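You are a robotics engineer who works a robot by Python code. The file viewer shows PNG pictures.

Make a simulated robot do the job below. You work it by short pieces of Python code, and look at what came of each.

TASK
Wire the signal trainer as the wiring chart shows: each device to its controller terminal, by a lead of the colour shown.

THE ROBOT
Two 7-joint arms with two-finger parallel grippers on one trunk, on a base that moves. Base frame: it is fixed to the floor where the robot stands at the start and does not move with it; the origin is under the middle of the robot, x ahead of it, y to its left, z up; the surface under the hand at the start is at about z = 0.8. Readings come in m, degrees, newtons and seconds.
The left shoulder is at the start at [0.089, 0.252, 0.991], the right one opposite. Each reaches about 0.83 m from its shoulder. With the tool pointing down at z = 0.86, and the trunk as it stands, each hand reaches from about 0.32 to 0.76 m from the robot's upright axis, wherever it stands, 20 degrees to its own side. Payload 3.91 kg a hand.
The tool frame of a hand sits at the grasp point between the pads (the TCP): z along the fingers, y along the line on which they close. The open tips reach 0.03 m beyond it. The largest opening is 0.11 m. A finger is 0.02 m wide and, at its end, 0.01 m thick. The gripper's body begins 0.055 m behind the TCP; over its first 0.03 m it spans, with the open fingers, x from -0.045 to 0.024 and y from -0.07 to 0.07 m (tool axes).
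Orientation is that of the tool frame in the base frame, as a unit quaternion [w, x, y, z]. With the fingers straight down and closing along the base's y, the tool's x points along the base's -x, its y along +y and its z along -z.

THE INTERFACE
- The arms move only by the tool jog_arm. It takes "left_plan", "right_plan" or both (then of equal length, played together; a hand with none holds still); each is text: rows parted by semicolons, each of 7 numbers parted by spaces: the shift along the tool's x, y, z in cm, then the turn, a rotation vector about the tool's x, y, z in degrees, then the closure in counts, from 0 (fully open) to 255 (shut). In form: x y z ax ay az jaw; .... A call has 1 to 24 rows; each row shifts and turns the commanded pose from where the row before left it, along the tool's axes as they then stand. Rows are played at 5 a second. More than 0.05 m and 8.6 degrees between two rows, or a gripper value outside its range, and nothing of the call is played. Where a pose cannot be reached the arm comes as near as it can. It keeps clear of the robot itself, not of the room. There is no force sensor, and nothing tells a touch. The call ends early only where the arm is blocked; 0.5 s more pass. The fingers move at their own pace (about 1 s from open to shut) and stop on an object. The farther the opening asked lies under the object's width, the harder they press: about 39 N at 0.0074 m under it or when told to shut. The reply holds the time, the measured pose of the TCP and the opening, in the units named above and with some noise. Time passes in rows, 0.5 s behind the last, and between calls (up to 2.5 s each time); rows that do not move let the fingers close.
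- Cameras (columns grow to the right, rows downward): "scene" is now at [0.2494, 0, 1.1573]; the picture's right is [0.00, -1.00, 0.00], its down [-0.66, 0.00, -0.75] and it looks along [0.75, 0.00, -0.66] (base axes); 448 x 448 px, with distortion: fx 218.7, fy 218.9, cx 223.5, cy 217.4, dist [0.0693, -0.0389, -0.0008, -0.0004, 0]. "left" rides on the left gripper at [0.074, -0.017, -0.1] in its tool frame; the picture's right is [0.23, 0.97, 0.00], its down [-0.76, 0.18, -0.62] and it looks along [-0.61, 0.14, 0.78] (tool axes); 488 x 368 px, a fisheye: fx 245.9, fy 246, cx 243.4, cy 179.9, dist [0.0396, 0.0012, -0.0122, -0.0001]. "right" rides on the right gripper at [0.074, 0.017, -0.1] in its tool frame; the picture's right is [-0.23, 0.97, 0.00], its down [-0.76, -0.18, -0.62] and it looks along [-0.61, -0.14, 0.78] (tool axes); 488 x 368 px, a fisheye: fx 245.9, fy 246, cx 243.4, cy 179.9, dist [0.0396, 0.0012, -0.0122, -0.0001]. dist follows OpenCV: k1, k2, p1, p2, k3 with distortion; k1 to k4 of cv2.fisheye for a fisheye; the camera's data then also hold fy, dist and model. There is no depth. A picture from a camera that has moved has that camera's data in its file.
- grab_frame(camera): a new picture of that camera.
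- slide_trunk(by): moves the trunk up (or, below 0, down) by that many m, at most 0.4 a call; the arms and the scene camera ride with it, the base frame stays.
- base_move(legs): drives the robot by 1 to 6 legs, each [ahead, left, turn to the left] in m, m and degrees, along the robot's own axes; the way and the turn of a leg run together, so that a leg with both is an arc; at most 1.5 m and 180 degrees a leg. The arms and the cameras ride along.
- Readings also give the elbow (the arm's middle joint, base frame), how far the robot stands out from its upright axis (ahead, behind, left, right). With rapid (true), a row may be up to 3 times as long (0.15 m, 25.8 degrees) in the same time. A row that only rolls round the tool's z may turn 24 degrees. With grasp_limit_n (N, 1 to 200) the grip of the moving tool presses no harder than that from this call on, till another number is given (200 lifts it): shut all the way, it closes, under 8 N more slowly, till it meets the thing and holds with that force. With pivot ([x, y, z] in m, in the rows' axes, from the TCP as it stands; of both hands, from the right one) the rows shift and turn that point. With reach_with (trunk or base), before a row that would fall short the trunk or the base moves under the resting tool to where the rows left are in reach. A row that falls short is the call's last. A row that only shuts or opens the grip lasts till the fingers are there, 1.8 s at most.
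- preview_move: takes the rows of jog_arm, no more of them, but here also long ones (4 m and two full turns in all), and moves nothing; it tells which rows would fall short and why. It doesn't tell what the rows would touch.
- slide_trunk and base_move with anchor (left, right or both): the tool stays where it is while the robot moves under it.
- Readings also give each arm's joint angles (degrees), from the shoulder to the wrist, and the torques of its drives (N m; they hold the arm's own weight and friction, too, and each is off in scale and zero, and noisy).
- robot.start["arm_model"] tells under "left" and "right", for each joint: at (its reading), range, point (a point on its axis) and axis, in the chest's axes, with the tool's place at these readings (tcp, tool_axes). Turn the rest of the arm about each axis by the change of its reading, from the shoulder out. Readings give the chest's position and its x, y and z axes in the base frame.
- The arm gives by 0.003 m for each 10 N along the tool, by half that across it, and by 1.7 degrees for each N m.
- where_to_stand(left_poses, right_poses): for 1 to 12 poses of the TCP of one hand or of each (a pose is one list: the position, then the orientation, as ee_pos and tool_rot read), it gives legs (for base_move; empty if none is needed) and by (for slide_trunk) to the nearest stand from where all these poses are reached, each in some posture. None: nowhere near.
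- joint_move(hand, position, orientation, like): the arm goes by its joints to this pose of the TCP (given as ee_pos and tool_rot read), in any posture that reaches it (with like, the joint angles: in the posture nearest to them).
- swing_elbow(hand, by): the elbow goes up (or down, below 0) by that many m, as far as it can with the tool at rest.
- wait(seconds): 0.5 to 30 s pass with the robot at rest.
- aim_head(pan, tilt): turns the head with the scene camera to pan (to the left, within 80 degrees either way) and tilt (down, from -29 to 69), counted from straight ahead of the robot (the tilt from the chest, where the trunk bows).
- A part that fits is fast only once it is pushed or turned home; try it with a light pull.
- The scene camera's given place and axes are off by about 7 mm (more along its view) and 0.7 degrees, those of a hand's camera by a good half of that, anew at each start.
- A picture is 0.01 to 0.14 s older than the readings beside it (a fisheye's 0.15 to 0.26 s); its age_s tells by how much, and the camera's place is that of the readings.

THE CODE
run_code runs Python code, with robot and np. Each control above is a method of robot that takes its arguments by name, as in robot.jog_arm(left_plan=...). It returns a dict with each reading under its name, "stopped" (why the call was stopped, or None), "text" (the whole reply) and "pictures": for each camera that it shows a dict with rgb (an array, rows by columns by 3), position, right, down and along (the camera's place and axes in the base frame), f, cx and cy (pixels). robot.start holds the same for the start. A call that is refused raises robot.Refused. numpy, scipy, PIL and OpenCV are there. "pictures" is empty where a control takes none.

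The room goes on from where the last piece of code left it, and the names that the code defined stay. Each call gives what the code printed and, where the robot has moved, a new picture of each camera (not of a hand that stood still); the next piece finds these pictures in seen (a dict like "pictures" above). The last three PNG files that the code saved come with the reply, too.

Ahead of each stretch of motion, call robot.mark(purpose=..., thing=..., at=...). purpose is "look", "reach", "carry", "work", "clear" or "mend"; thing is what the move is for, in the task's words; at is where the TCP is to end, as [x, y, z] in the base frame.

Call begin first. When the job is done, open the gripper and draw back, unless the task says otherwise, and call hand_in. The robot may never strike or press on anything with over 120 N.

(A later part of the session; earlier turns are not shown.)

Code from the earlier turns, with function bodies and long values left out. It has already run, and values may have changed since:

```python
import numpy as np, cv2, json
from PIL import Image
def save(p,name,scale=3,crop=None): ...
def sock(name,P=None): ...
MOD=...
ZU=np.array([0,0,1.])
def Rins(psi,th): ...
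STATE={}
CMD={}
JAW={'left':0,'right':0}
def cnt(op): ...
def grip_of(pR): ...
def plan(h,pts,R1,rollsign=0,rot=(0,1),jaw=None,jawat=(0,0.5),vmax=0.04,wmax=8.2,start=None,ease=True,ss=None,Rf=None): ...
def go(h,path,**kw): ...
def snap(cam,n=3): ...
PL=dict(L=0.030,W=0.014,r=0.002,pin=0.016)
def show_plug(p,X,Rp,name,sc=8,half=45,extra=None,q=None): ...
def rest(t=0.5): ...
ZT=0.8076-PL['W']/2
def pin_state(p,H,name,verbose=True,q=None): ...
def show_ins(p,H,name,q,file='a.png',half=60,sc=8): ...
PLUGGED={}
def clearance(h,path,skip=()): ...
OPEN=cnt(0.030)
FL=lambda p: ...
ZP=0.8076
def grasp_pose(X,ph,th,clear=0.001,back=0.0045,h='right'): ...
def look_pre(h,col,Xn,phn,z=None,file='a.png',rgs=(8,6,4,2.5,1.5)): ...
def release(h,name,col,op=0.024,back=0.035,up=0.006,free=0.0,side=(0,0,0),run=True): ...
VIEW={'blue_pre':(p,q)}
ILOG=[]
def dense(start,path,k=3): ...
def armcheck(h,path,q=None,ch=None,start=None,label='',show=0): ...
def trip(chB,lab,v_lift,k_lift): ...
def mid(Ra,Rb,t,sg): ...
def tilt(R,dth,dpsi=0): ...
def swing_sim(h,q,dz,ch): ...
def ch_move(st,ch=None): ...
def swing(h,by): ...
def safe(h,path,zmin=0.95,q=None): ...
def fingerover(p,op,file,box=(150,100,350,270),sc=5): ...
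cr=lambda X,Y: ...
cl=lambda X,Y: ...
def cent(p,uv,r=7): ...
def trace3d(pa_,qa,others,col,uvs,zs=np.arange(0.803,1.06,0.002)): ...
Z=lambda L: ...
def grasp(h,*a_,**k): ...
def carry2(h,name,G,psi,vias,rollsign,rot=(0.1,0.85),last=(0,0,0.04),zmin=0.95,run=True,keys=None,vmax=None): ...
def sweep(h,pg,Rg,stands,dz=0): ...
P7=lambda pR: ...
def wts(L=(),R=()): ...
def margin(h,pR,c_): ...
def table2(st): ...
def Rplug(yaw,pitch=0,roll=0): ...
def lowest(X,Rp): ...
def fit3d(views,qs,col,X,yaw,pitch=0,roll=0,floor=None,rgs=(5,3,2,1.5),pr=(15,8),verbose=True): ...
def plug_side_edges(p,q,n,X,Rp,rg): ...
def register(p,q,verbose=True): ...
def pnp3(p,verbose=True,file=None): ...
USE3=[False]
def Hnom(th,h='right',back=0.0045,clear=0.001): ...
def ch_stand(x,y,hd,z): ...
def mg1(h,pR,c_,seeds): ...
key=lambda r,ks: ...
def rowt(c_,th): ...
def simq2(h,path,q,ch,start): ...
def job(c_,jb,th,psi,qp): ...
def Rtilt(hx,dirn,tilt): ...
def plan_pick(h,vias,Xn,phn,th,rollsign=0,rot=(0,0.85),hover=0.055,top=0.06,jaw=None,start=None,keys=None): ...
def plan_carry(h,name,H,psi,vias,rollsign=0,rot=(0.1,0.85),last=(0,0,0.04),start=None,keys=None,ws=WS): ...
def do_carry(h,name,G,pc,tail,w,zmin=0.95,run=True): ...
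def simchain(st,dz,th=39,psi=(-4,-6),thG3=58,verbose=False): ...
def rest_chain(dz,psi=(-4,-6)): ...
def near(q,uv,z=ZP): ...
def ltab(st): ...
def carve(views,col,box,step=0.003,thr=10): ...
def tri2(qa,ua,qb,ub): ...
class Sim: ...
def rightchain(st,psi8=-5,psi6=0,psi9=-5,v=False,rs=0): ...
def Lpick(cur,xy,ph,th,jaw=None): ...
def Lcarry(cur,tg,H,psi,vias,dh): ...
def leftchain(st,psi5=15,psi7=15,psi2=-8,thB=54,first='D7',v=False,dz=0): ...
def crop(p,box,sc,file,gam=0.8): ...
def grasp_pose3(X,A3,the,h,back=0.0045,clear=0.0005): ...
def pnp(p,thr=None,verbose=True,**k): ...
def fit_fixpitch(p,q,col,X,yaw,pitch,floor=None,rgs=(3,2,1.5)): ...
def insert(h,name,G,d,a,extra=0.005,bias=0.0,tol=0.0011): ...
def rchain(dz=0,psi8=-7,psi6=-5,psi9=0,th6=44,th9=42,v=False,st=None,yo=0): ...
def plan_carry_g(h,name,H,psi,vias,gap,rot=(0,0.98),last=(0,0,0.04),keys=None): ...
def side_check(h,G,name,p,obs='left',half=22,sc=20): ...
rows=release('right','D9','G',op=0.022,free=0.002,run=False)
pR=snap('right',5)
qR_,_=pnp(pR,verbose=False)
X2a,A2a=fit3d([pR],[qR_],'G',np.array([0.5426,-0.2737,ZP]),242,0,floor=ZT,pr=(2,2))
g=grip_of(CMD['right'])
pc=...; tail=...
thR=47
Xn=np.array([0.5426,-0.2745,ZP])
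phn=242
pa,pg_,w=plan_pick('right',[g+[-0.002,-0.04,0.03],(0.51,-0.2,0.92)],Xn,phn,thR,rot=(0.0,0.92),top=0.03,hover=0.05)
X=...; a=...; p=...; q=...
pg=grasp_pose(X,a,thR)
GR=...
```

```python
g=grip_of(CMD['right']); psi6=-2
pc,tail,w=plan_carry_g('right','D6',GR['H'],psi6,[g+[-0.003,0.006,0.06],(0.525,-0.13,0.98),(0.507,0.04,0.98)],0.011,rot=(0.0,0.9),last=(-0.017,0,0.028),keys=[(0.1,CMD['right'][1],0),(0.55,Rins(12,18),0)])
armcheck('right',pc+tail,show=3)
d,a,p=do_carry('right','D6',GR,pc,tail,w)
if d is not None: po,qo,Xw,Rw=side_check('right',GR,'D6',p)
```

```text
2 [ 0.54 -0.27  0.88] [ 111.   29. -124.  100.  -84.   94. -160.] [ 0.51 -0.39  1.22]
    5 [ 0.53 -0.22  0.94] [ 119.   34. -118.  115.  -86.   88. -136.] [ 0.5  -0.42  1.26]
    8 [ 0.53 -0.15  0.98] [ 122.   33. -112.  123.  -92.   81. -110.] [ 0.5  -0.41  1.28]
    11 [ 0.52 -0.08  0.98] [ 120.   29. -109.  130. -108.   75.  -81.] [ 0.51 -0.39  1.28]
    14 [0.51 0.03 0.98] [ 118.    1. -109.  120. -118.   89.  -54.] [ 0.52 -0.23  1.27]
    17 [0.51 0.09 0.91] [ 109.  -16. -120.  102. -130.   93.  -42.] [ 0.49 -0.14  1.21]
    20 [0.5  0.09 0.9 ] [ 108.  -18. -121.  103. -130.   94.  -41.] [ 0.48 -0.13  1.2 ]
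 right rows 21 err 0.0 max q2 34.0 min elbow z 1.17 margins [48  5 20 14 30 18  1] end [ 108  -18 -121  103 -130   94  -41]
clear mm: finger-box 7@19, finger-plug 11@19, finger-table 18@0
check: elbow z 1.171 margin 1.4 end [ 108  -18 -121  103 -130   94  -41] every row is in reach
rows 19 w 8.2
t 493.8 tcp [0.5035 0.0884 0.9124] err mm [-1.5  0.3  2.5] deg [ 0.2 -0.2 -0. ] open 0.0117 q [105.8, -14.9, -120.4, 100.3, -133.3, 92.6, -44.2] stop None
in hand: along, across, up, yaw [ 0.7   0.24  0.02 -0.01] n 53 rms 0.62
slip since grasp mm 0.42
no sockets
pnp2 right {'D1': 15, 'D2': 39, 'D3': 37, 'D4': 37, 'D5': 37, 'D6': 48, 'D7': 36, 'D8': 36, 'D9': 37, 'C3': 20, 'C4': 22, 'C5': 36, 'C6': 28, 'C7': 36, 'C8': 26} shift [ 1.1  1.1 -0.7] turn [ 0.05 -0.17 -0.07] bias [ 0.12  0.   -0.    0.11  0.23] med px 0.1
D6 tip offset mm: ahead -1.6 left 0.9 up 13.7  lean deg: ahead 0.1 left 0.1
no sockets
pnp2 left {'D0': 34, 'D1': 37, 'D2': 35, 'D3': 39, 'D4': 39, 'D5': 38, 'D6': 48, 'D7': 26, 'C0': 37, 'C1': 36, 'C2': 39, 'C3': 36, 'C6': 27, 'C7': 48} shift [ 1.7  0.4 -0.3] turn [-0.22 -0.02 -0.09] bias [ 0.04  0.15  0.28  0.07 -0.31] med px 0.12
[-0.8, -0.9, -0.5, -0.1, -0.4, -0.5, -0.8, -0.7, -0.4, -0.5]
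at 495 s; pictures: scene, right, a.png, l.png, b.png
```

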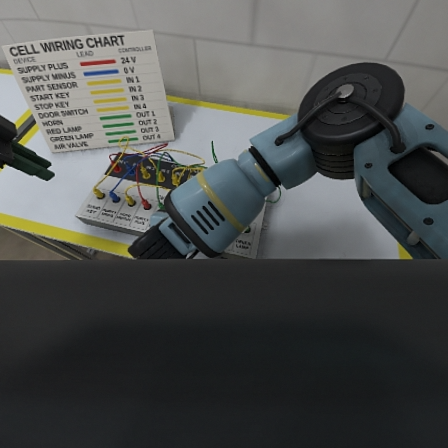

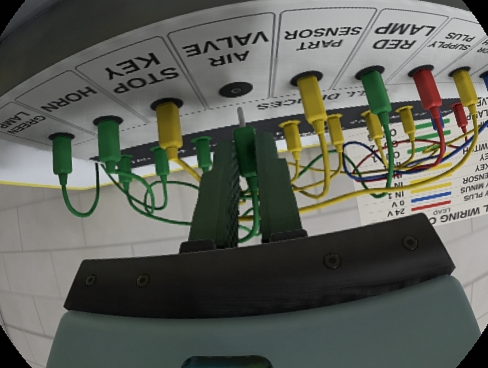

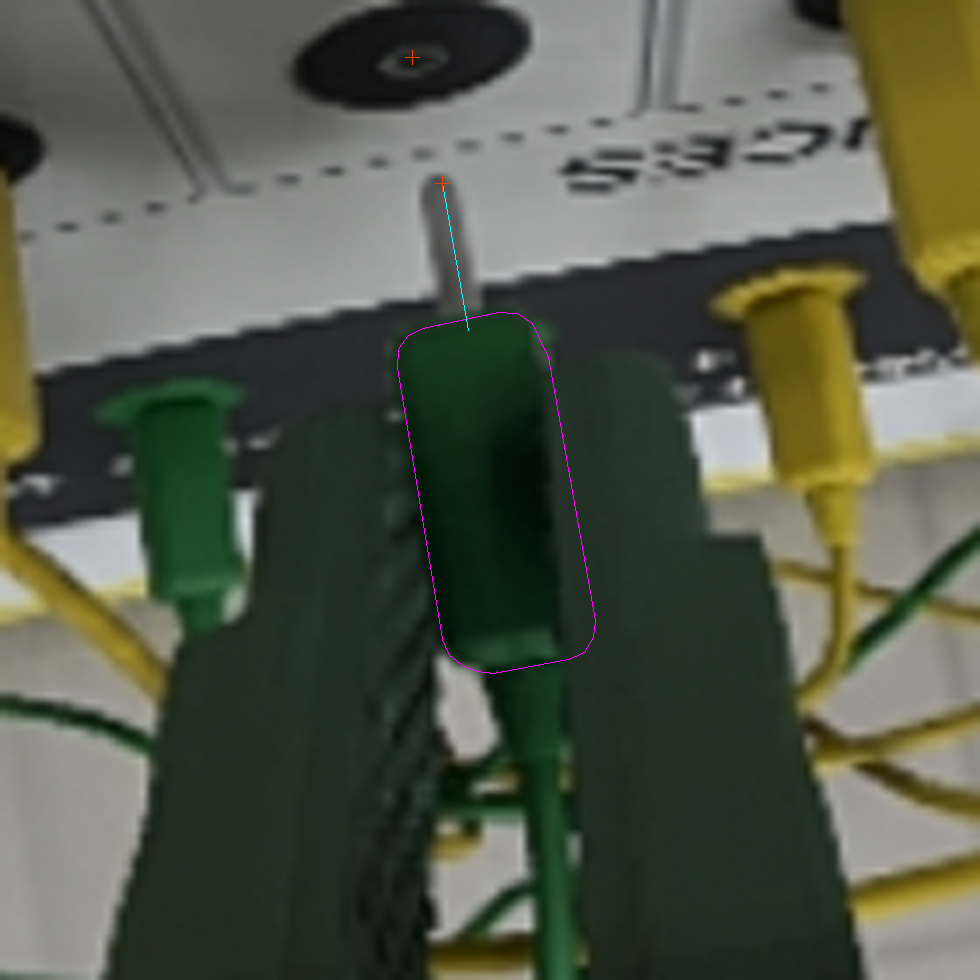

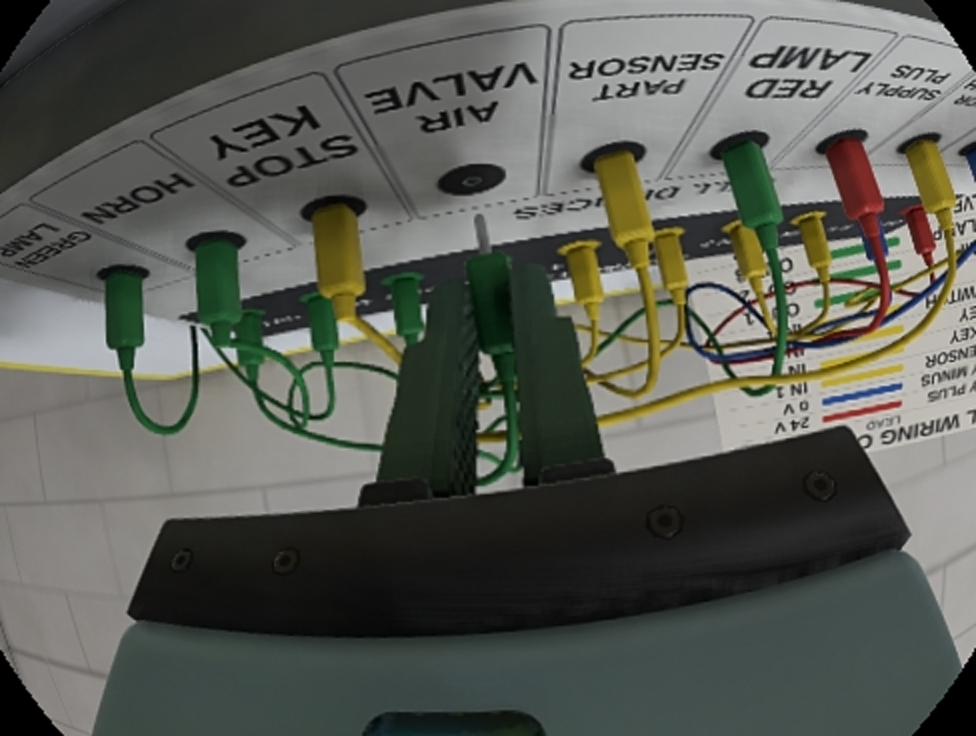

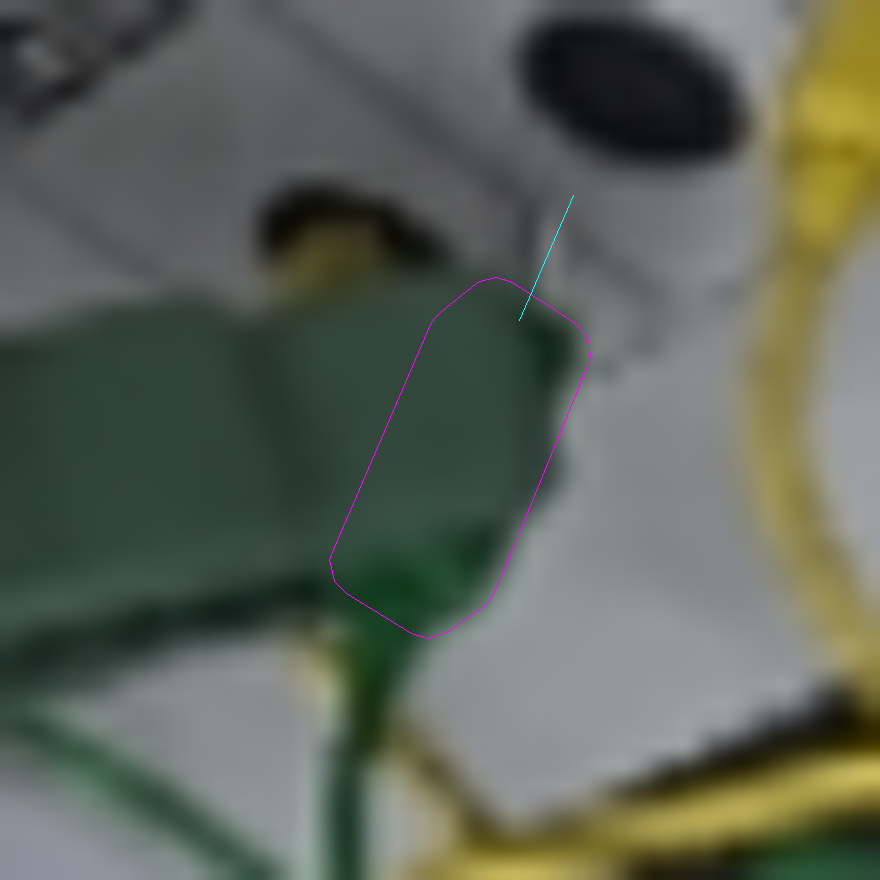

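```python
p=snap('right')
d,a,q,_=pin_state(p,GR['H'],'D6')
show_ins(p,GR['H'],'D6',q,'a.png')
po,qo,Xw,Rw=side_check('right',GR,'D6',p)
print(ILOG)
```

```text
no sockets
pnp2 right {'D1': 16, 'D2': 39, 'D3': 37, 'D4': 37, 'D5': 37, 'D6': 48, 'D7': 36, 'D8': 36, 'D9': 37, 'C3': 20, 'C4': 21, 'C5': 36, 'C6': 28, 'C7': 36, 'C8': 25} shift [ 1.   1.2 -0.7] turn [ 0.05 -0.17 -0.07] bias [0.12 0.   0.   0.11 0.22] med px 0.11
D6 tip offset mm: ahead -1.6 left 0.9 up 13.7  lean deg: ahead 0.1 left 0.1
no sockets
pnp2 left {'D0': 34, 'D1': 37, 'D2': 35, 'D3': 39, 'D4': 39, 'D5': 38, 'D6': 48, 'D7': 25, 'C0': 37, 'C1': 35, 'C2': 39, 'C3': 36, 'C6': 27, 'C7': 48} shift [ 1.6  0.4 -0.2] turn [-0.21 -0.03 -0.09] bias [ 0.04  0.14  0.26  0.07 -0.3 ] med px 0.11
[-0.9, -0.9, -0.5, -0.4, -0.5, -0.6, -0.7, -0.4, -0.5]
[('right', 'C1', 'B', np.float64(0.03), np.float64(0.15), np.float64(-13.7)), ('right', 'C0', 'R', np.float64(-0.61), np.float64(0.15), np.float64(-13.59)), ('left', 'C3', 'Y', np.float64(0.19), np.float64(-0.05), np.float64(-13.84)), ('left', 'D3', 'R', np.float64(1.57), np.float64(-0.06), np.float64(-14.13)), ('left', 'D0', 'Y', np.float64(-0.17), np.float64(-0.09), np.float64(-13.71)), ('right', 'D4', 'G', np.float64(-0.44), np.float64(0.12), np.float64(-13.78)), ('right', 'C8', 'G', np.float64(-1.3), np.float64(0.32), np.float64(-13.3)), ('right', 'C9', 'G', np.float64(-0.91), np.float64(0.34), np.float64(-13.4)), ('left', 'D5', 'Y', np.float64(-0.17), np.float64(0.09), np.float64(-13.61)), ('left', 'D7', 'Y', array([-0.0001,  0.0001, -0.0137])), ('left', 'D2', 'Y', np.float64(0.35), np.float64(-0.1), np.float64(-13.81)), ('right', 'D8', 'G', np.float64(0.38), np.float64(0.36), np.float64(-13.73)), ('right', 'D9', 'G', np.float64(0.22), np.float64(0.19), np.float64(-13.81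))]
at 495 s; pictures: a.png, b.png
```

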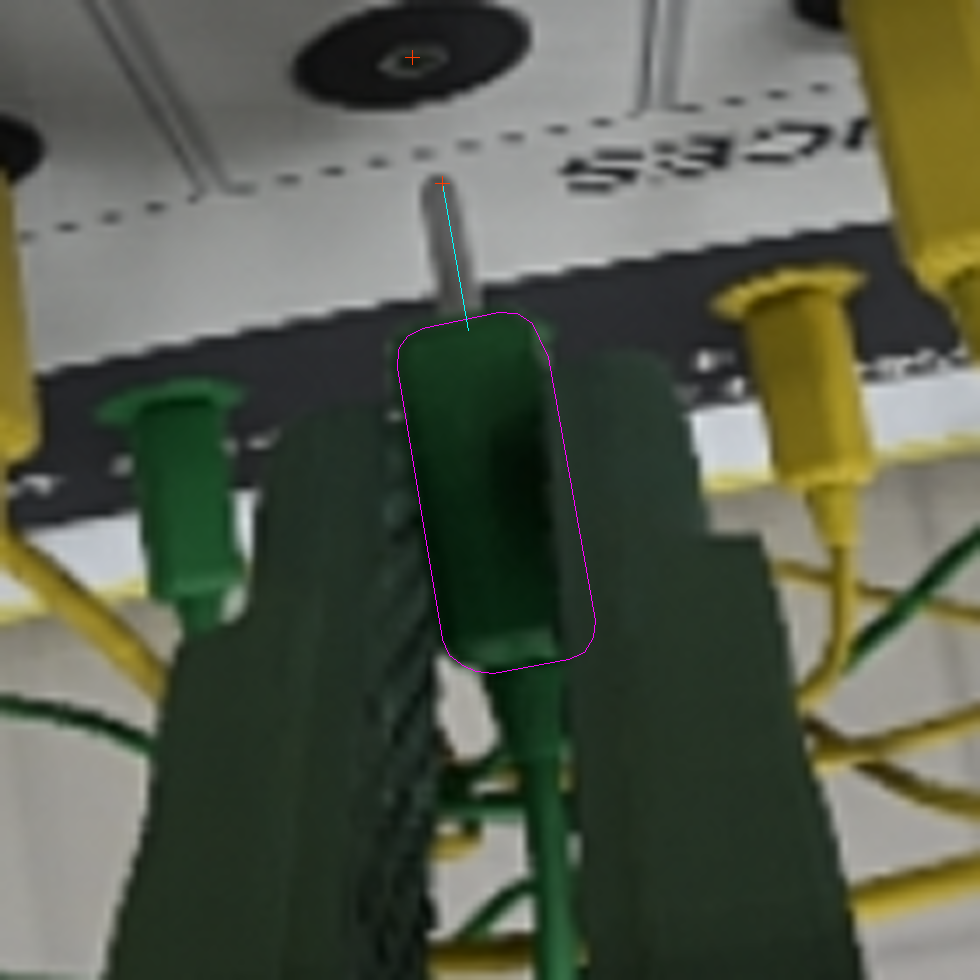

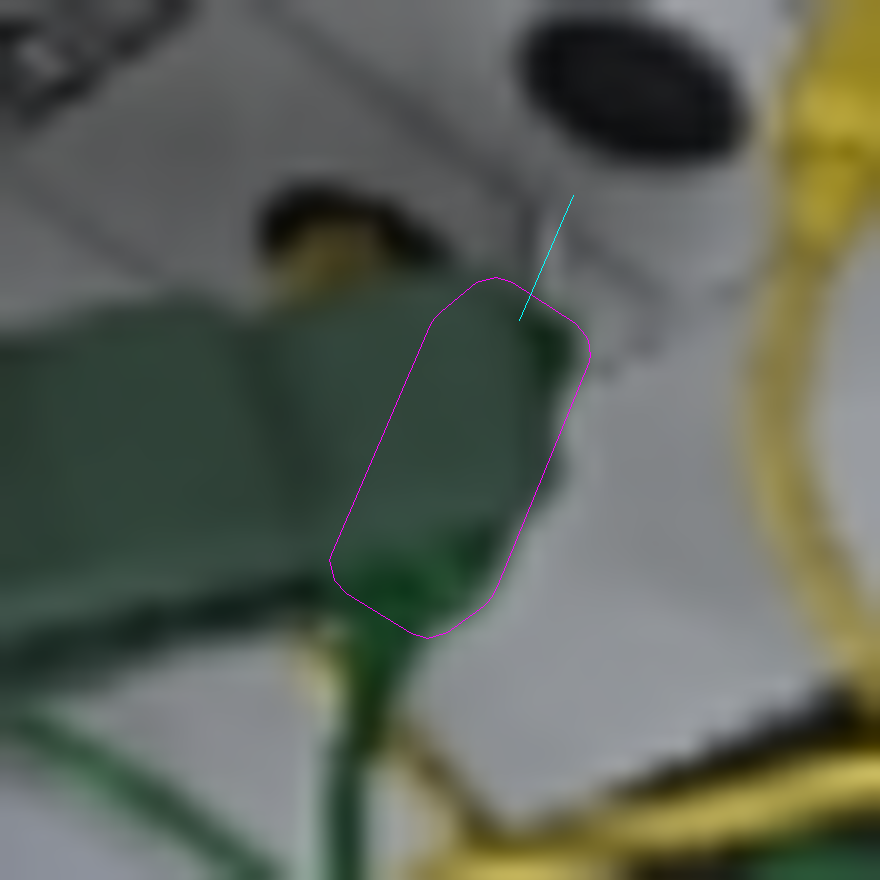

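```python
c,Rp=GR['H']; ray=c-np.array([0.074,0.017,-0.1]); ray/=np.linalg.norm(ray)
GR['H']=(c-ray*0.0012,Rp)
d,a,q,_=pin_state(p,GR['H'],'D6')
po,qo,Xw,Rw=side_check('right',GR,'D6',p)
ok,d,a,T0,p=insert('right','D6',GR,d,a)
print(ok,d,STATE['right_joint angles'])
```

```text
no sockets
pnp2 right {'D1': 16, 'D2': 39, 'D3': 37, 'D4': 37, 'D5': 37, 'D6': 48, 'D7': 36, 'D8': 36, 'D9': 37, 'C3': 20, 'C4': 21, 'C5': 36, 'C6': 28, 'C7': 36, 'C8': 25} shift [ 1.   1.2 -0.7] turn [ 0.05 -0.17 -0.07] bias [0.12 0.   0.   0.11 0.22] med px 0.11
D6 tip offset mm: ahead -2.7 left 1.0 up 14.0  lean deg: ahead 0.1 left 0.1
no sockets
pnp2 left {'D0': 33, 'D1': 37, 'D2': 35, 'D3': 39, 'D4': 39, 'D5': 38, 'D6': 48, 'D7': 26, 'C0': 37, 'C1': 35, 'C2': 39, 'C3': 36, 'C6': 27, 'C7': 48} shift [ 1.6  0.4 -0.3] turn [-0.21 -0.03 -0.09] bias [ 0.04  0.14  0.26  0.07 -0.3 ] med px 0.12
[-4.0, -3.9, 0.0, 0.1, 0.4, 1.2, 0.8, 0.6, 0.7, 0.4, 0.8, 0.6]
t 495.3 tcp [0.5065 0.089  0.9007] err mm [-0.6  1.7  1.7] deg [ 0.3 -0.1 -0.1] open 0.0117 q [104.7, -15.1, -121.7, 98.8, -134.1, 91.4, -44.2] stop None
no sockets
pnp2 right {'D2': 39, 'D3': 37, 'D4': 37, 'D5': 38, 'D6': 46, 'D7': 36, 'D8': 36, 'D9': 37, 'C5': 36, 'C7': 36} shift [-0.7  1.2  0.4] turn [-0.03 -0.18 -0.15] bias [ 0.11  0.   -0.    0.11  0.09] med px 0.1
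D6 tip offset mm: ahead 1.1 left 1.0 up 2.2  lean deg: ahead 0.1 left 0.1
t 496.3 tcp [0.5048 0.0874 0.9005] err mm [-1.5  0.8  2.6] deg [ 0.3 -0.1 -0.1] open 0.0117 q [104.7, -15.0, -121.8, 99.1, -134.2, 91.6, -44.0] stop None
no sockets
pnp2 right {'D2': 42, 'D3': 37, 'D4': 38, 'D5': 38, 'D6': 46, 'D7': 36, 'D8': 36, 'D9': 37, 'C5': 36, 'C7': 34} shift [ 1.3  0.9 -0.2] turn [-0.07 -0.08 -0.06] bias [0.11 0.   0.   0.11 0.1 ] med px 0.11
D6 tip offset mm: ahead 0.2 left -0.2 up 2.3  lean deg: ahead 0.1 left 0.1
t 497.8 tcp [0.507  0.0884 0.8917] err mm [0.9 1.7 2.5] deg [ 0.5 -0.4  0.2] open 0.0117 q [103.8, -15.4, -122.8, 98.3, -135.2, 91.0, -43.5] stop None
no sockets
pnp2 right {'D2': 42, 'D3': 37, 'D4': 38, 'D5': 38, 'D6': 46, 'D7': 37, 'D8': 36, 'D9': 37} shift [1.  0.2 1.3] turn [-0.05 -0.13 -0.1 ] bias [0.11 0.   0.   0.   0.  ] med px 0.09
D6 tip offset mm: ahead 0.6 left 0.5 up -6.4  lean deg: ahead 0.2 left 0.3
force [0.7 2.1 2.6]
t 499.1 tcp [0.5067 0.0874 0.8838] err mm [0.6 0.7 7. ] deg [ 0.4 -0.9  0.1] open 0.0117 q [102.9, -15.9, -123.9, 97.5, -136.2, 91.0, -42.9] stop None
force [ 1.1  4.2 13. ]
no sockets
pnp2 right {'D3': 37, 'D4': 37, 'D5': 38, 'D6': 38, 'D7': 37, 'D8': 36, 'D9': 37} shift [0.5 1.1 0.5] turn [-0.   -0.07 -0.02] bias [0.1 0.  0.  0.  0. ] med px 0.1
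D6 tip offset mm: ahead 0.7 left 0.5 up -13.3  lean deg: ahead 1.1 left 0.3
True [ 0.0007  0.0004 -0.0133] [102.9, -16.0, -124.0, 97.4, -136.2, 91.0, -42.8]
at 500 s; pictures: scene, right, b.png, a.png
```

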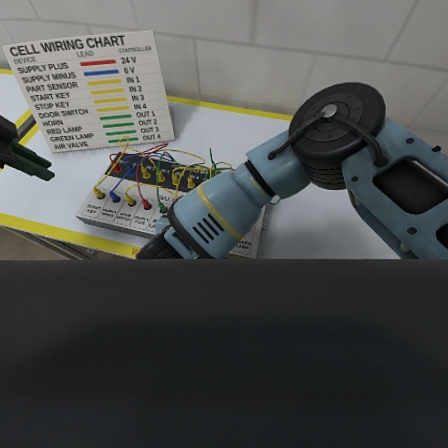

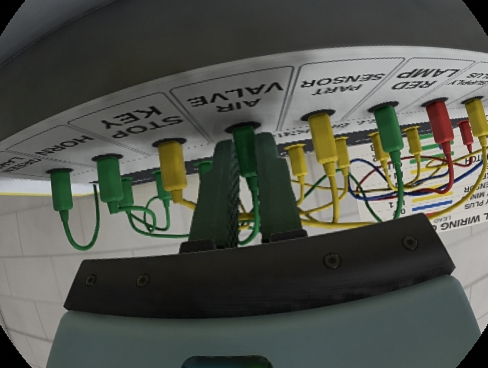

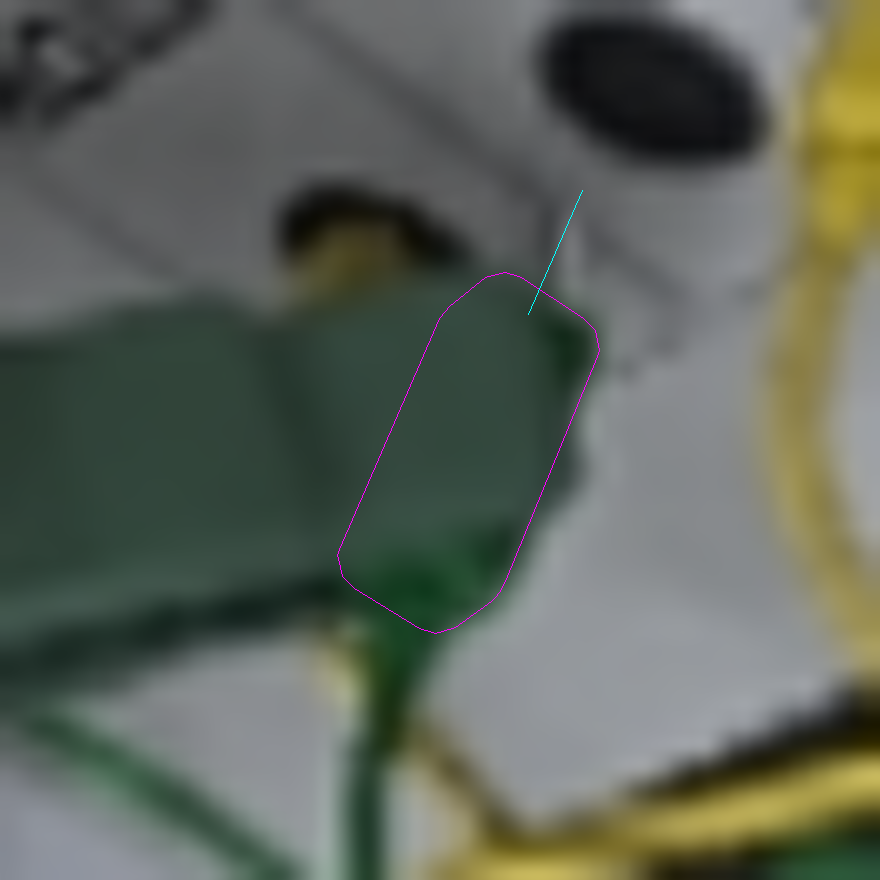

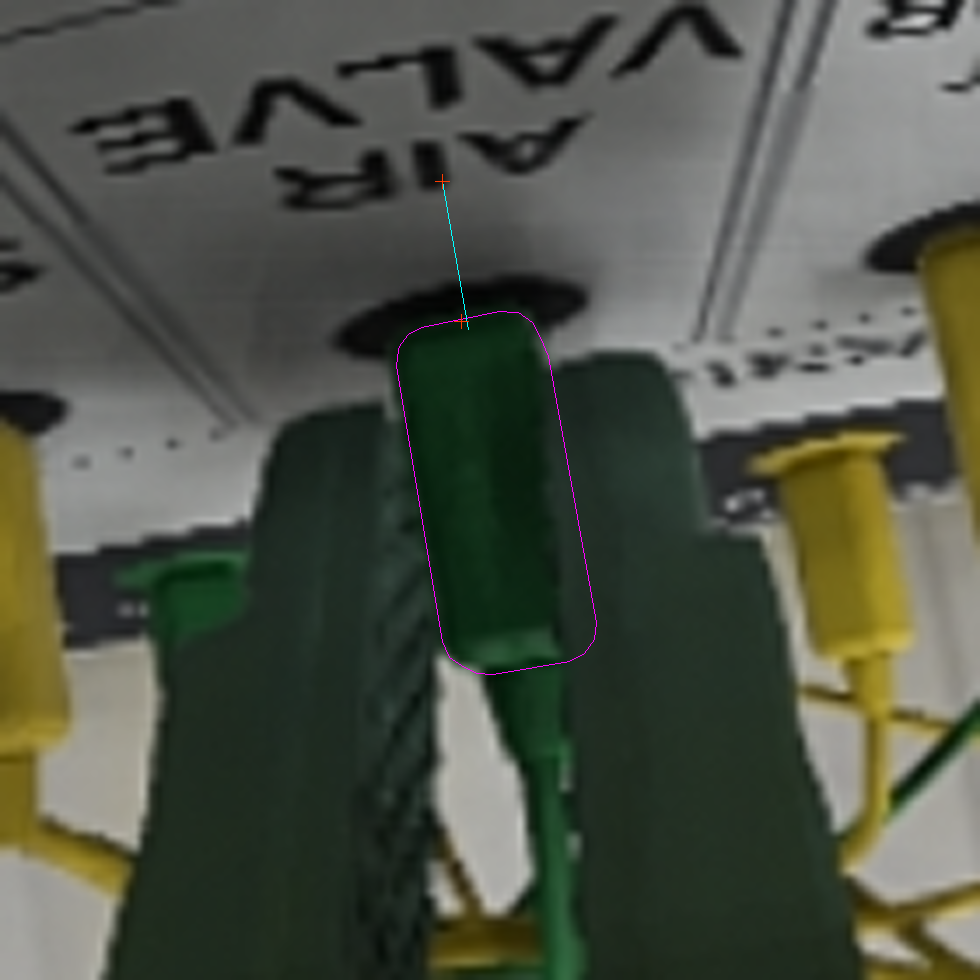

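```python
rows=release('right','D6','G',op=0.022,free=0.002,run=False)
st=(rows[-1][0],rows[-1][1]); g=grip_of(st); print(g, MOD['right']['rg'].T)
j0=JAW['right']; JAW['right']=cnt(0.022)
cands={}
for nm,(pts,R1) in {'A':([g+[-0.012,-0.005,0.05],(0.47,-0.04,0.99),(0.50,-0.22,1.02)],Rins(-2,30)),
                    'B':([g+[-0.012,-0.005,0.05],(0.47,-0.04,0.99),(0.50,-0.22,1.02)],Rins(15,35)),
                    'C':([g+[-0.012,-0.005,0.05],(0.48,-0.04,0.99),(0.52,-0.20,1.02)],Rins(10,15)),
                    'D':([g+[-0.012,-0.005,0.05],(0.48,-0.02,0.99),(0.52,-0.18,1.02)],Rins(-2,47))}.items():
    pa=plan('right',pts,R1,start=st,rot=(0.05,1)); cands[nm]=rows+pa
    armcheck('right',rows+pa,label=nm); clearance('right',pa); safe('right',rows+pa)
JAW['right']=j0
```

```text
preview 4 rows: every row is in reach
[0.501  0.0869 0.8915] [[ -66.  -23. -147.    2. -164. -115. -172.]
 [ 170.  147.  147.  144.  164.  115.  172.]]
A right rows 15 err 0.062 max q2 54.0 min elbow z 1.17 margins [ 43   6  23   0  28  13 102] end [ 127   54 -113  144 -119   86  -70]
clear mm: finger-plug 29@0
check: elbow z 1.175 margin 0.0 end [ 127   54 -113  144 -119   86  -70] right hand would fall short: row 12, 13, 14, 15 (row 12: joint 4 at its end (1 is at the shoulder); short by 0.039 m and 2.0 degrees; the la
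B right rows 15 err 0.107 max q2 64.0 min elbow z 1.17 margins [34  6 21  0 28 15 84] end [ 136   64 -126  144 -130   74  -88]
clear mm: finger-plug 30@0
check: elbow z 1.175 margin 0.0 end [ 136   64 -126  144 -130   74  -88] right hand would fall short: row 11, 12, 13, 14, 15 (row 11: joint 4 at its end (1 is at the shoulder); short by 0.028 m and 2.0 degrees; th
C right rows 15 err 0.0 max q2 54.0 min elbow z 1.17 margins [46  6 23  3 28 17 75] end [ 124   54 -105  139 -100   80  -97]
clear mm: finger-plug 29@0
check: elbow z 1.175 margin 2.7 end [ 124   54 -105  139 -100   80  -97] every row is in reach
D right rows 14 err 0.065 max q2 35.0 min elbow z 1.17 margins [ 42   6  23   0  26   9 124] end [ 128   35 -124  144 -138   95  -48]
clear mm: finger-plug 30@0
check: elbow z 1.175 margin 0.0 end [ 128   35 -124  144 -138   95  -48] right hand would fall short: row 12, 13, 14 (row 12: joint 4 at its end (1 is at the shoulder); short by 0.04 m and 0.0 degrees; the last po
at 500 s; pictures: scene
```

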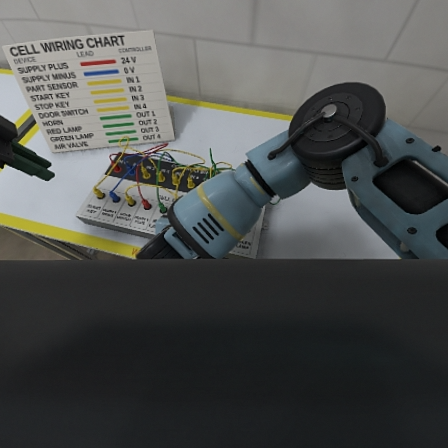

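```python
j0=JAW['right']; JAW['right']=cnt(0.022)
for nm,(pts,R1) in {'E':([g+[-0.010,-0.005,0.055],(0.51,-0.03,0.995),(0.58,-0.20,1.01)],Rins(-2,20)),
                    'F':([g+[-0.010,-0.005,0.055],(0.51,-0.03,0.995),(0.60,-0.20,1.01)],Rins(-10,30)),
                    'G':([g+[-0.010,-0.005,0.055],(0.51,-0.03,0.995),(0.57,-0.22,1.01)],Rins(5,10))}.items():
    pa=plan('right',pts,R1,start=st,rot=(0.08,1)); cands[nm]=rows+pa
    armcheck('right',rows+pa,label=nm,show=3); clearance('right',pa); safe('right',rows+pa)
JAW['right']=j0
print(sock('D9'),sock('C9'),sock('D6'))
```

```text
2 [0.52 0.09 0.87] [ 104.  -16. -122.   99. -134.   92.  -43.] [ 0.49 -0.14  1.18]
    5 [0.49 0.08 0.95] [ 110.  -14. -113.  109. -126.   99.  -44.] [ 0.49 -0.15  1.22]
    8 [ 0.51 -0.01  0.99] [ 116.    7. -106.  127. -119.   95.  -49.] [ 0.52 -0.26  1.26]
    11 [ 0.54 -0.12  1.01] [ 120.   32. -106.  134. -114.   86.  -66.] [ 0.5  -0.41  1.28]
    14 [ 0.58 -0.2   1.01] [ 122.   50. -108.  130. -106.   79.  -88.] [ 0.45 -0.5   1.27]
E right rows 15 err 0.0 max q2 50.0 min elbow z 1.17 margins [48  6 23 10 28 16 84] end [ 122   50 -108  130 -106   79  -88]
clear mm: finger-plug 29@0
check: elbow z 1.175 margin 6.5 end [ 122   50 -108  130 -106   79  -88] every row is in reach
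    2 [0.52 0.09 0.87] [ 104.  -16. -122.   99. -134.   92.  -43.] [ 0.49 -0.14  1.18]
    5 [0.49 0.08 0.95] [ 110.  -14. -113.  109. -127.  100.  -43.] [ 0.49 -0.15  1.22]
    8 [ 0.51 -0.02  0.99] [ 116.    5. -108.  127. -121.   99.  -44.] [ 0.52 -0.25  1.26]
    11 [ 0.55 -0.12  1.01] [ 121.   29. -109.  135. -120.   91.  -56.] [ 0.51 -0.39  1.28]
    14 [ 0.6  -0.2   1.01] [ 123.   46. -112.  131. -118.   82.  -74.] [ 0.46 -0.48  1.28]
F right rows 15 err 0.0 max q2 46.0 min elbow z 1.17 margins [47  6 23  9 28 15 98] end [ 123   46 -112  131 -118   82  -74]
clear mm: finger-plug 30@0
check: elbow z 1.175 margin 6.5 end [ 123   46 -112  131 -118   82  -74] every row is in reach
    2 [0.52 0.09 0.87] [ 104.  -16. -122.   99. -134.   92.  -43.] [ 0.49 -0.14  1.18]
    5 [0.49 0.08 0.95] [ 111.  -13. -112.  109. -126.   98.  -45.] [ 0.5  -0.15  1.23]
    8 [ 0.51 -0.02  0.99] [ 117.   10. -105.  127. -117.   92.  -55.] [ 0.52 -0.28  1.26]
    11 [ 0.54 -0.13  1.01] [ 120.   37. -104.  132. -106.   83.  -79.] [ 0.49 -0.43  1.27]
    14 [ 0.57 -0.22  1.01] [ 121.   54. -105.  126.  -95.   80. -106.] [ 0.44 -0.51  1.26]
G right rows 15 err 0.0 max q2 54.0 min elbow z 1.17 margins [49  6 23 12 28 17 66] end [ 121   54 -105  126  -95   80 -106]
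clear mm: finger-plug 30@0
check: elbow z 1.175 margin 6.5 end [ 121   54 -105  126  -95   80 -106] every row is in reach
[ 0.5101 -0.0529  0.8505] [ 0.6093 -0.0654  0.8505] [0.5278 0.087  0.8505]
at 500 s; pictures: scene
```

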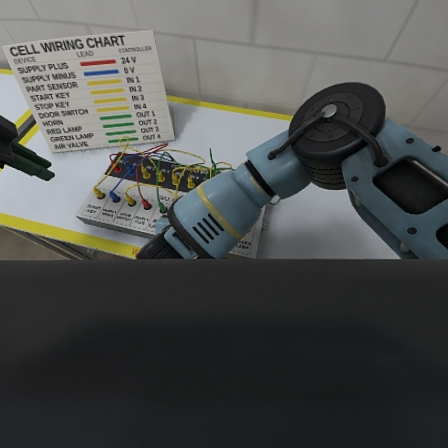

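```python
release('right','D6','G',op=0.022,free=0.002)
p=snap('right'); crop(p,(60,80,440,300),3,'a.png')
```

```text
preview 4 rows: every row is in reach
t 501.3 tcp [0.4794 0.0875 0.9117] err mm [-1.2 -0.2  1.1] deg [-0.2 -0.   0.1] open 0.022 q [105.4, -16.5, -120.3, 102.5, -132.3, 95.3, -42.1] stop None
at 501 s; pictures: scene, right, a.png
```

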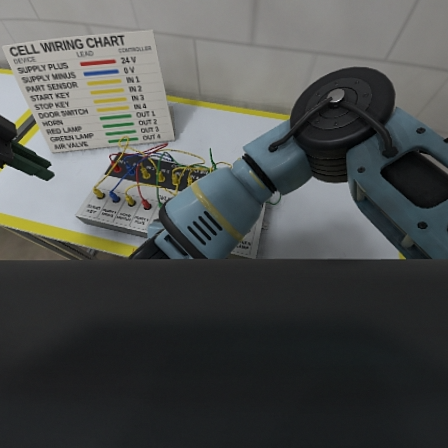

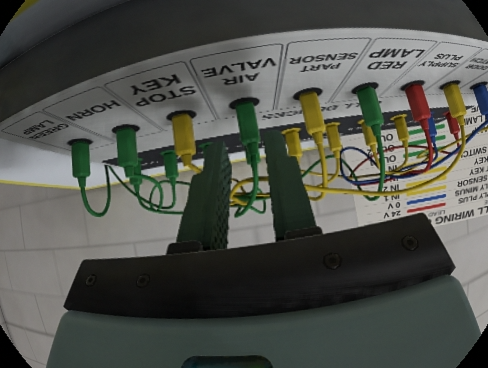

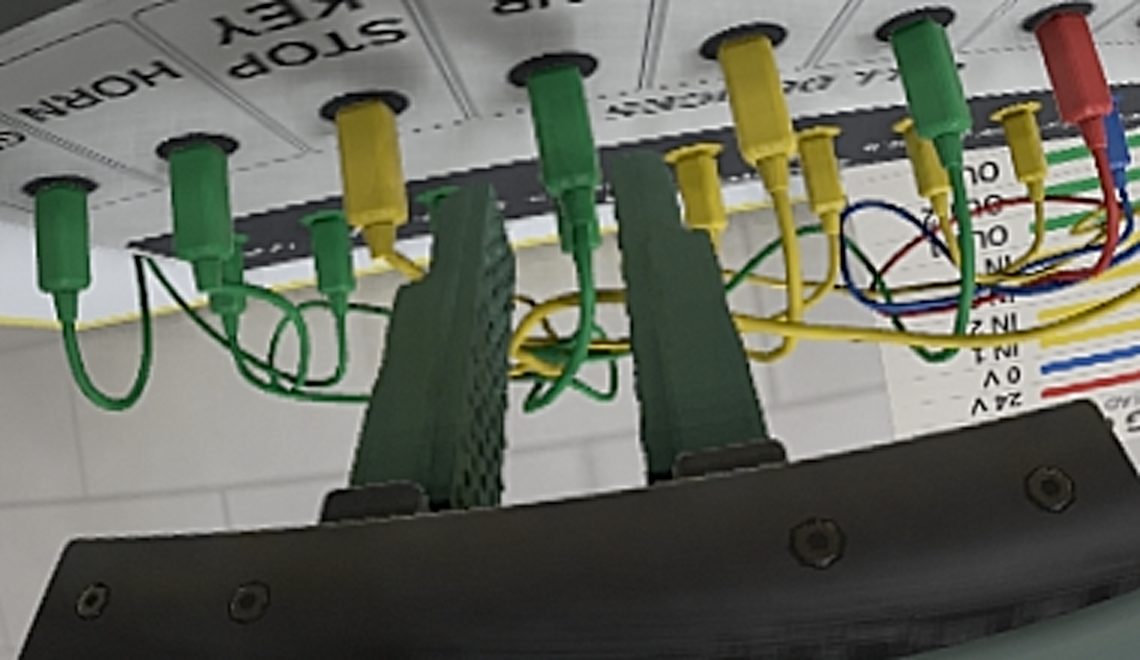

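```python
pclose=snap('right',12) 
pa=plan('right',[grip_of(CMD['right'])+[-0.010,-0.005,0.055],(0.51,-0.03,0.995),(0.58,-0.20,1.01)],Rins(-2,20),rot=(0.08,1))
if safe('right',pa):
    robot.mark(purpose='clear',thing='signal trainer, all leads wired',at=FL(pa[-1][0]))
    go('right',pa); rest()
    ps=snap('scene',12); crop(ps,(60,120,290,270),5,'a.png')
```

```text
check: elbow z 1.197 margin 6.7 end [ 123   50 -108  130 -106   79  -88] every row is in reach
t 503.9 tcp [ 0.5686 -0.1999  1.0385] err mm [-1.8 -0.2  2.2] deg [ 0.1 -0.2  0.2] open 0.022 q [120.5, 50.3, -105.9, 130.4, -107.1, 80.2, -88.7] stop None
at 504 s; pictures: scene, right, a.png
```

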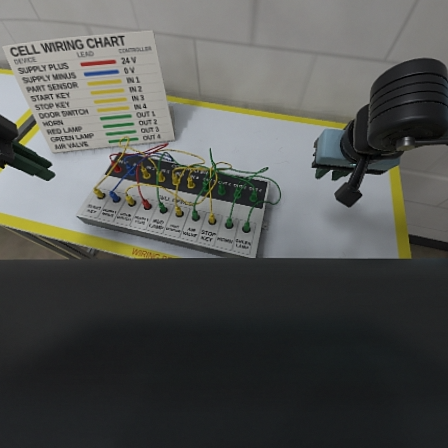

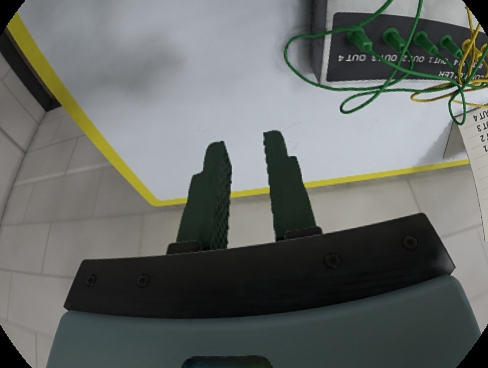

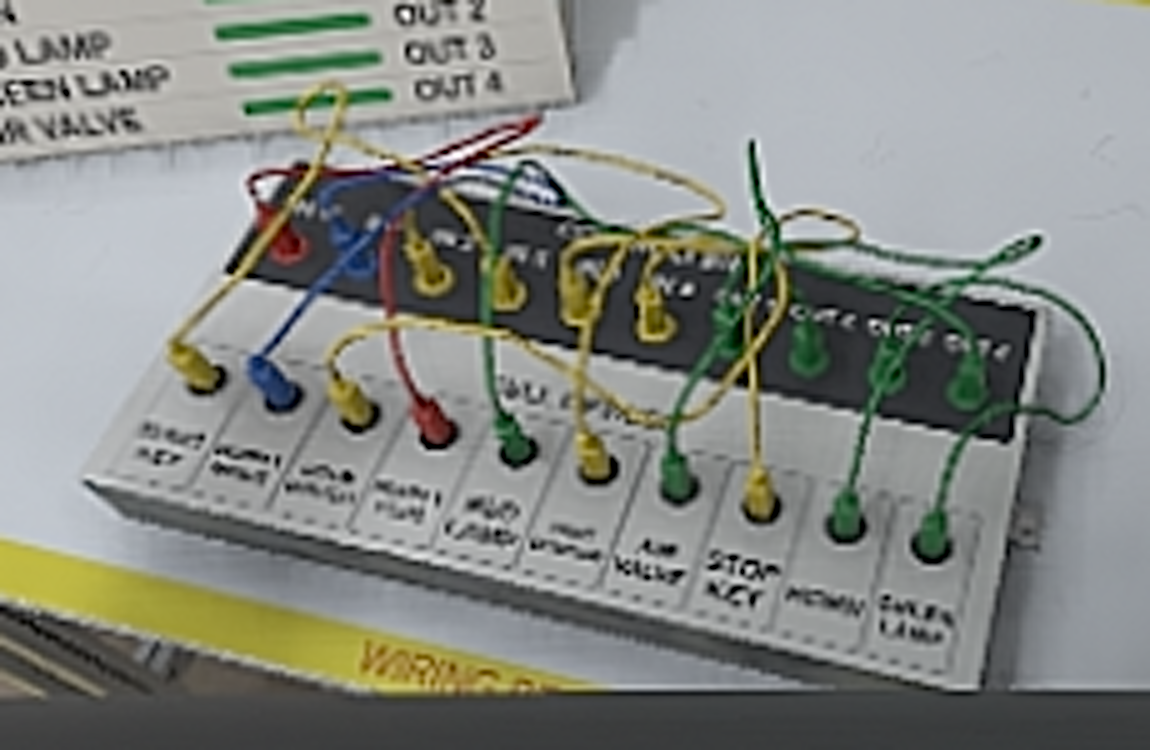

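```python
print(PL, PLUGGED, len(PLUGGED))
pl=snap('left',12); pr=snap('right',12)
crop(pl,(0,0,488,368),2,'a.png'); crop(pclose,(40,60,488,240),3,'b.png'); crop(pr,(280,0,488,140),5,'c.png')
```

```text
{'L': 0.0296, 'W': 0.01245, 'r': 0.0029, 'pin': 0.014} {'C2': 'Y', 'C5': 'Y', 'C4': 'Y', 'C6': 'G', 'C7': 'G', 'C1': 'B', 'C0': 'R', 'C3': 'Y', 'D3': 'R', 'D1': 'B', 'D0': 'Y', 'D4': 'G', 'C8': 'G', 'C9': 'G', 'D5': 'Y', 'D7': 'Y', 'D2': 'Y', 'D8': 'G', 'D9': 'G', 'D6': 'G'} 20
at 504 s; pictures: a.png, b.png, c.png
```

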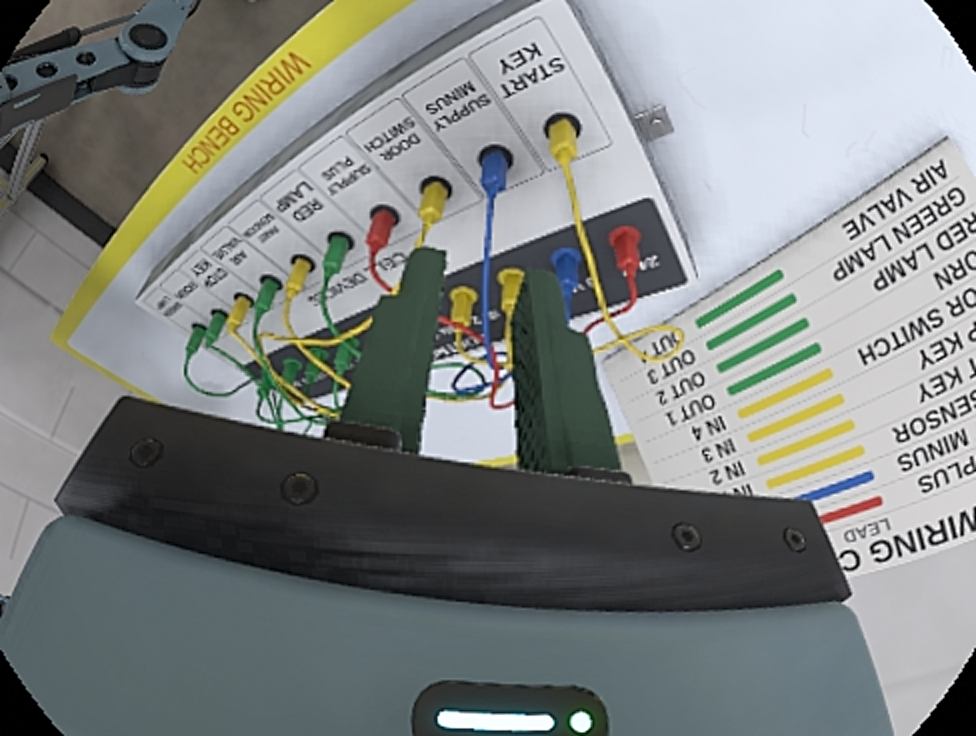

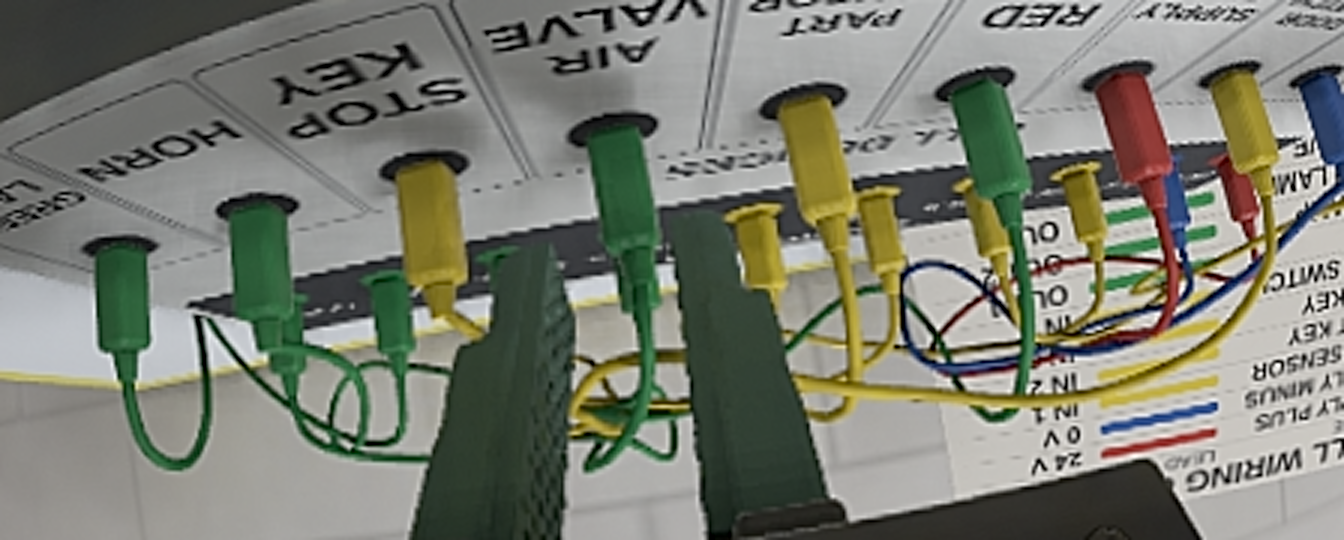

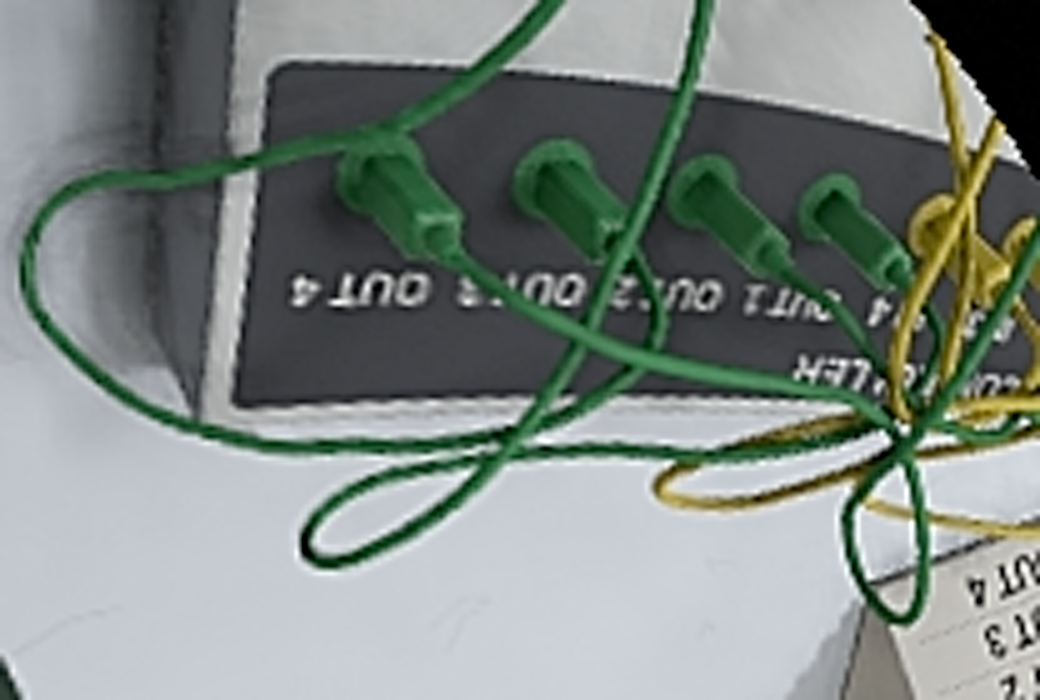

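```python
def seat_sheet(p,names,file,half=34,sc=5,cols=4):
    u3=USE3[0]; USE3[0]=False; q,_=pnp(p); USE3[0]=u3
    Rp=np.stack([-ZU,np.array([0,1.,0]),np.cross(-ZU,[0,1.,0])],1); ims=[]
    for n in names:
        X=sock(n)+ZU*PL['L']/2
        im=show_plug(p,X,Rp,None,sc=sc,half=half,q=q); I=np.zeros((2*half*sc,2*half*sc,3),np.uint8); I[:im.shape[0],:im.shape[1]]=im
        cv2.putText(I,n,(5,25),0,0.9,(255,255,255),2); ims.append(I)
    while len(ims)%cols: ims.append(ims[0]*0)
    Image.fromarray(np.vstack([np.hstack(ims[i:i+cols]) for i in range(0,len(ims),cols)])).save(file)
seat_sheet(pclose,['D2','D3','D4','D5','D6','D7','D8','D9','C2','C4','C5','C8'],'a.png')
seat_sheet(pl,['D0','D1','D2','C0','C1','C2','C3','C6'],'b.png',half=22,sc=7)
try: seat_sheet(pr,['C6','C7','C8','C9'],'c.png',half=22,sc=7)
except Exception as e: print(e)
```

```text
no sockets
pnp2 right {'D1': 24, 'D2': 41, 'D3': 37, 'D4': 37, 'D5': 37, 'D6': 38, 'D7': 37, 'D8': 37, 'D9': 37, 'C5': 36, 'C6': 13, 'C7': 22} shift [ 3.2  1.9 -2.3] turn [ 0.15 -0.06 -0.08] bias [ 0.08 -0.   -0.    0.15  0.32] med px 0.08
no sockets
pnp2 left {'D0': 33, 'D1': 37, 'D2': 35, 'D3': 39, 'D4': 39, 'D5': 37, 'D6': 39, 'D7': 32, 'D8': 39, 'D9': 30, 'C0': 37, 'C1': 35, 'C2': 39, 'C3': 36, 'C6': 29, 'C7': 48} shift [-0.1 -0.  -1.2] turn [-0.14 -0.27 -0.  ] bias [ 0.09  0.11  0.21  0.04 -0.03] med px 0.12
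no sockets
pnp2 right {'C5': 23, 'C6': 38, 'C7': 31, 'C8': 38, 'C9': 29} shift [-0.5  1.2 -0.5] turn [0.08 0.07 0.09] bias [-0.    0.    0.    0.21  0.13] med px 0.1
at 504 s; pictures: a.png, b.png, c.png
```

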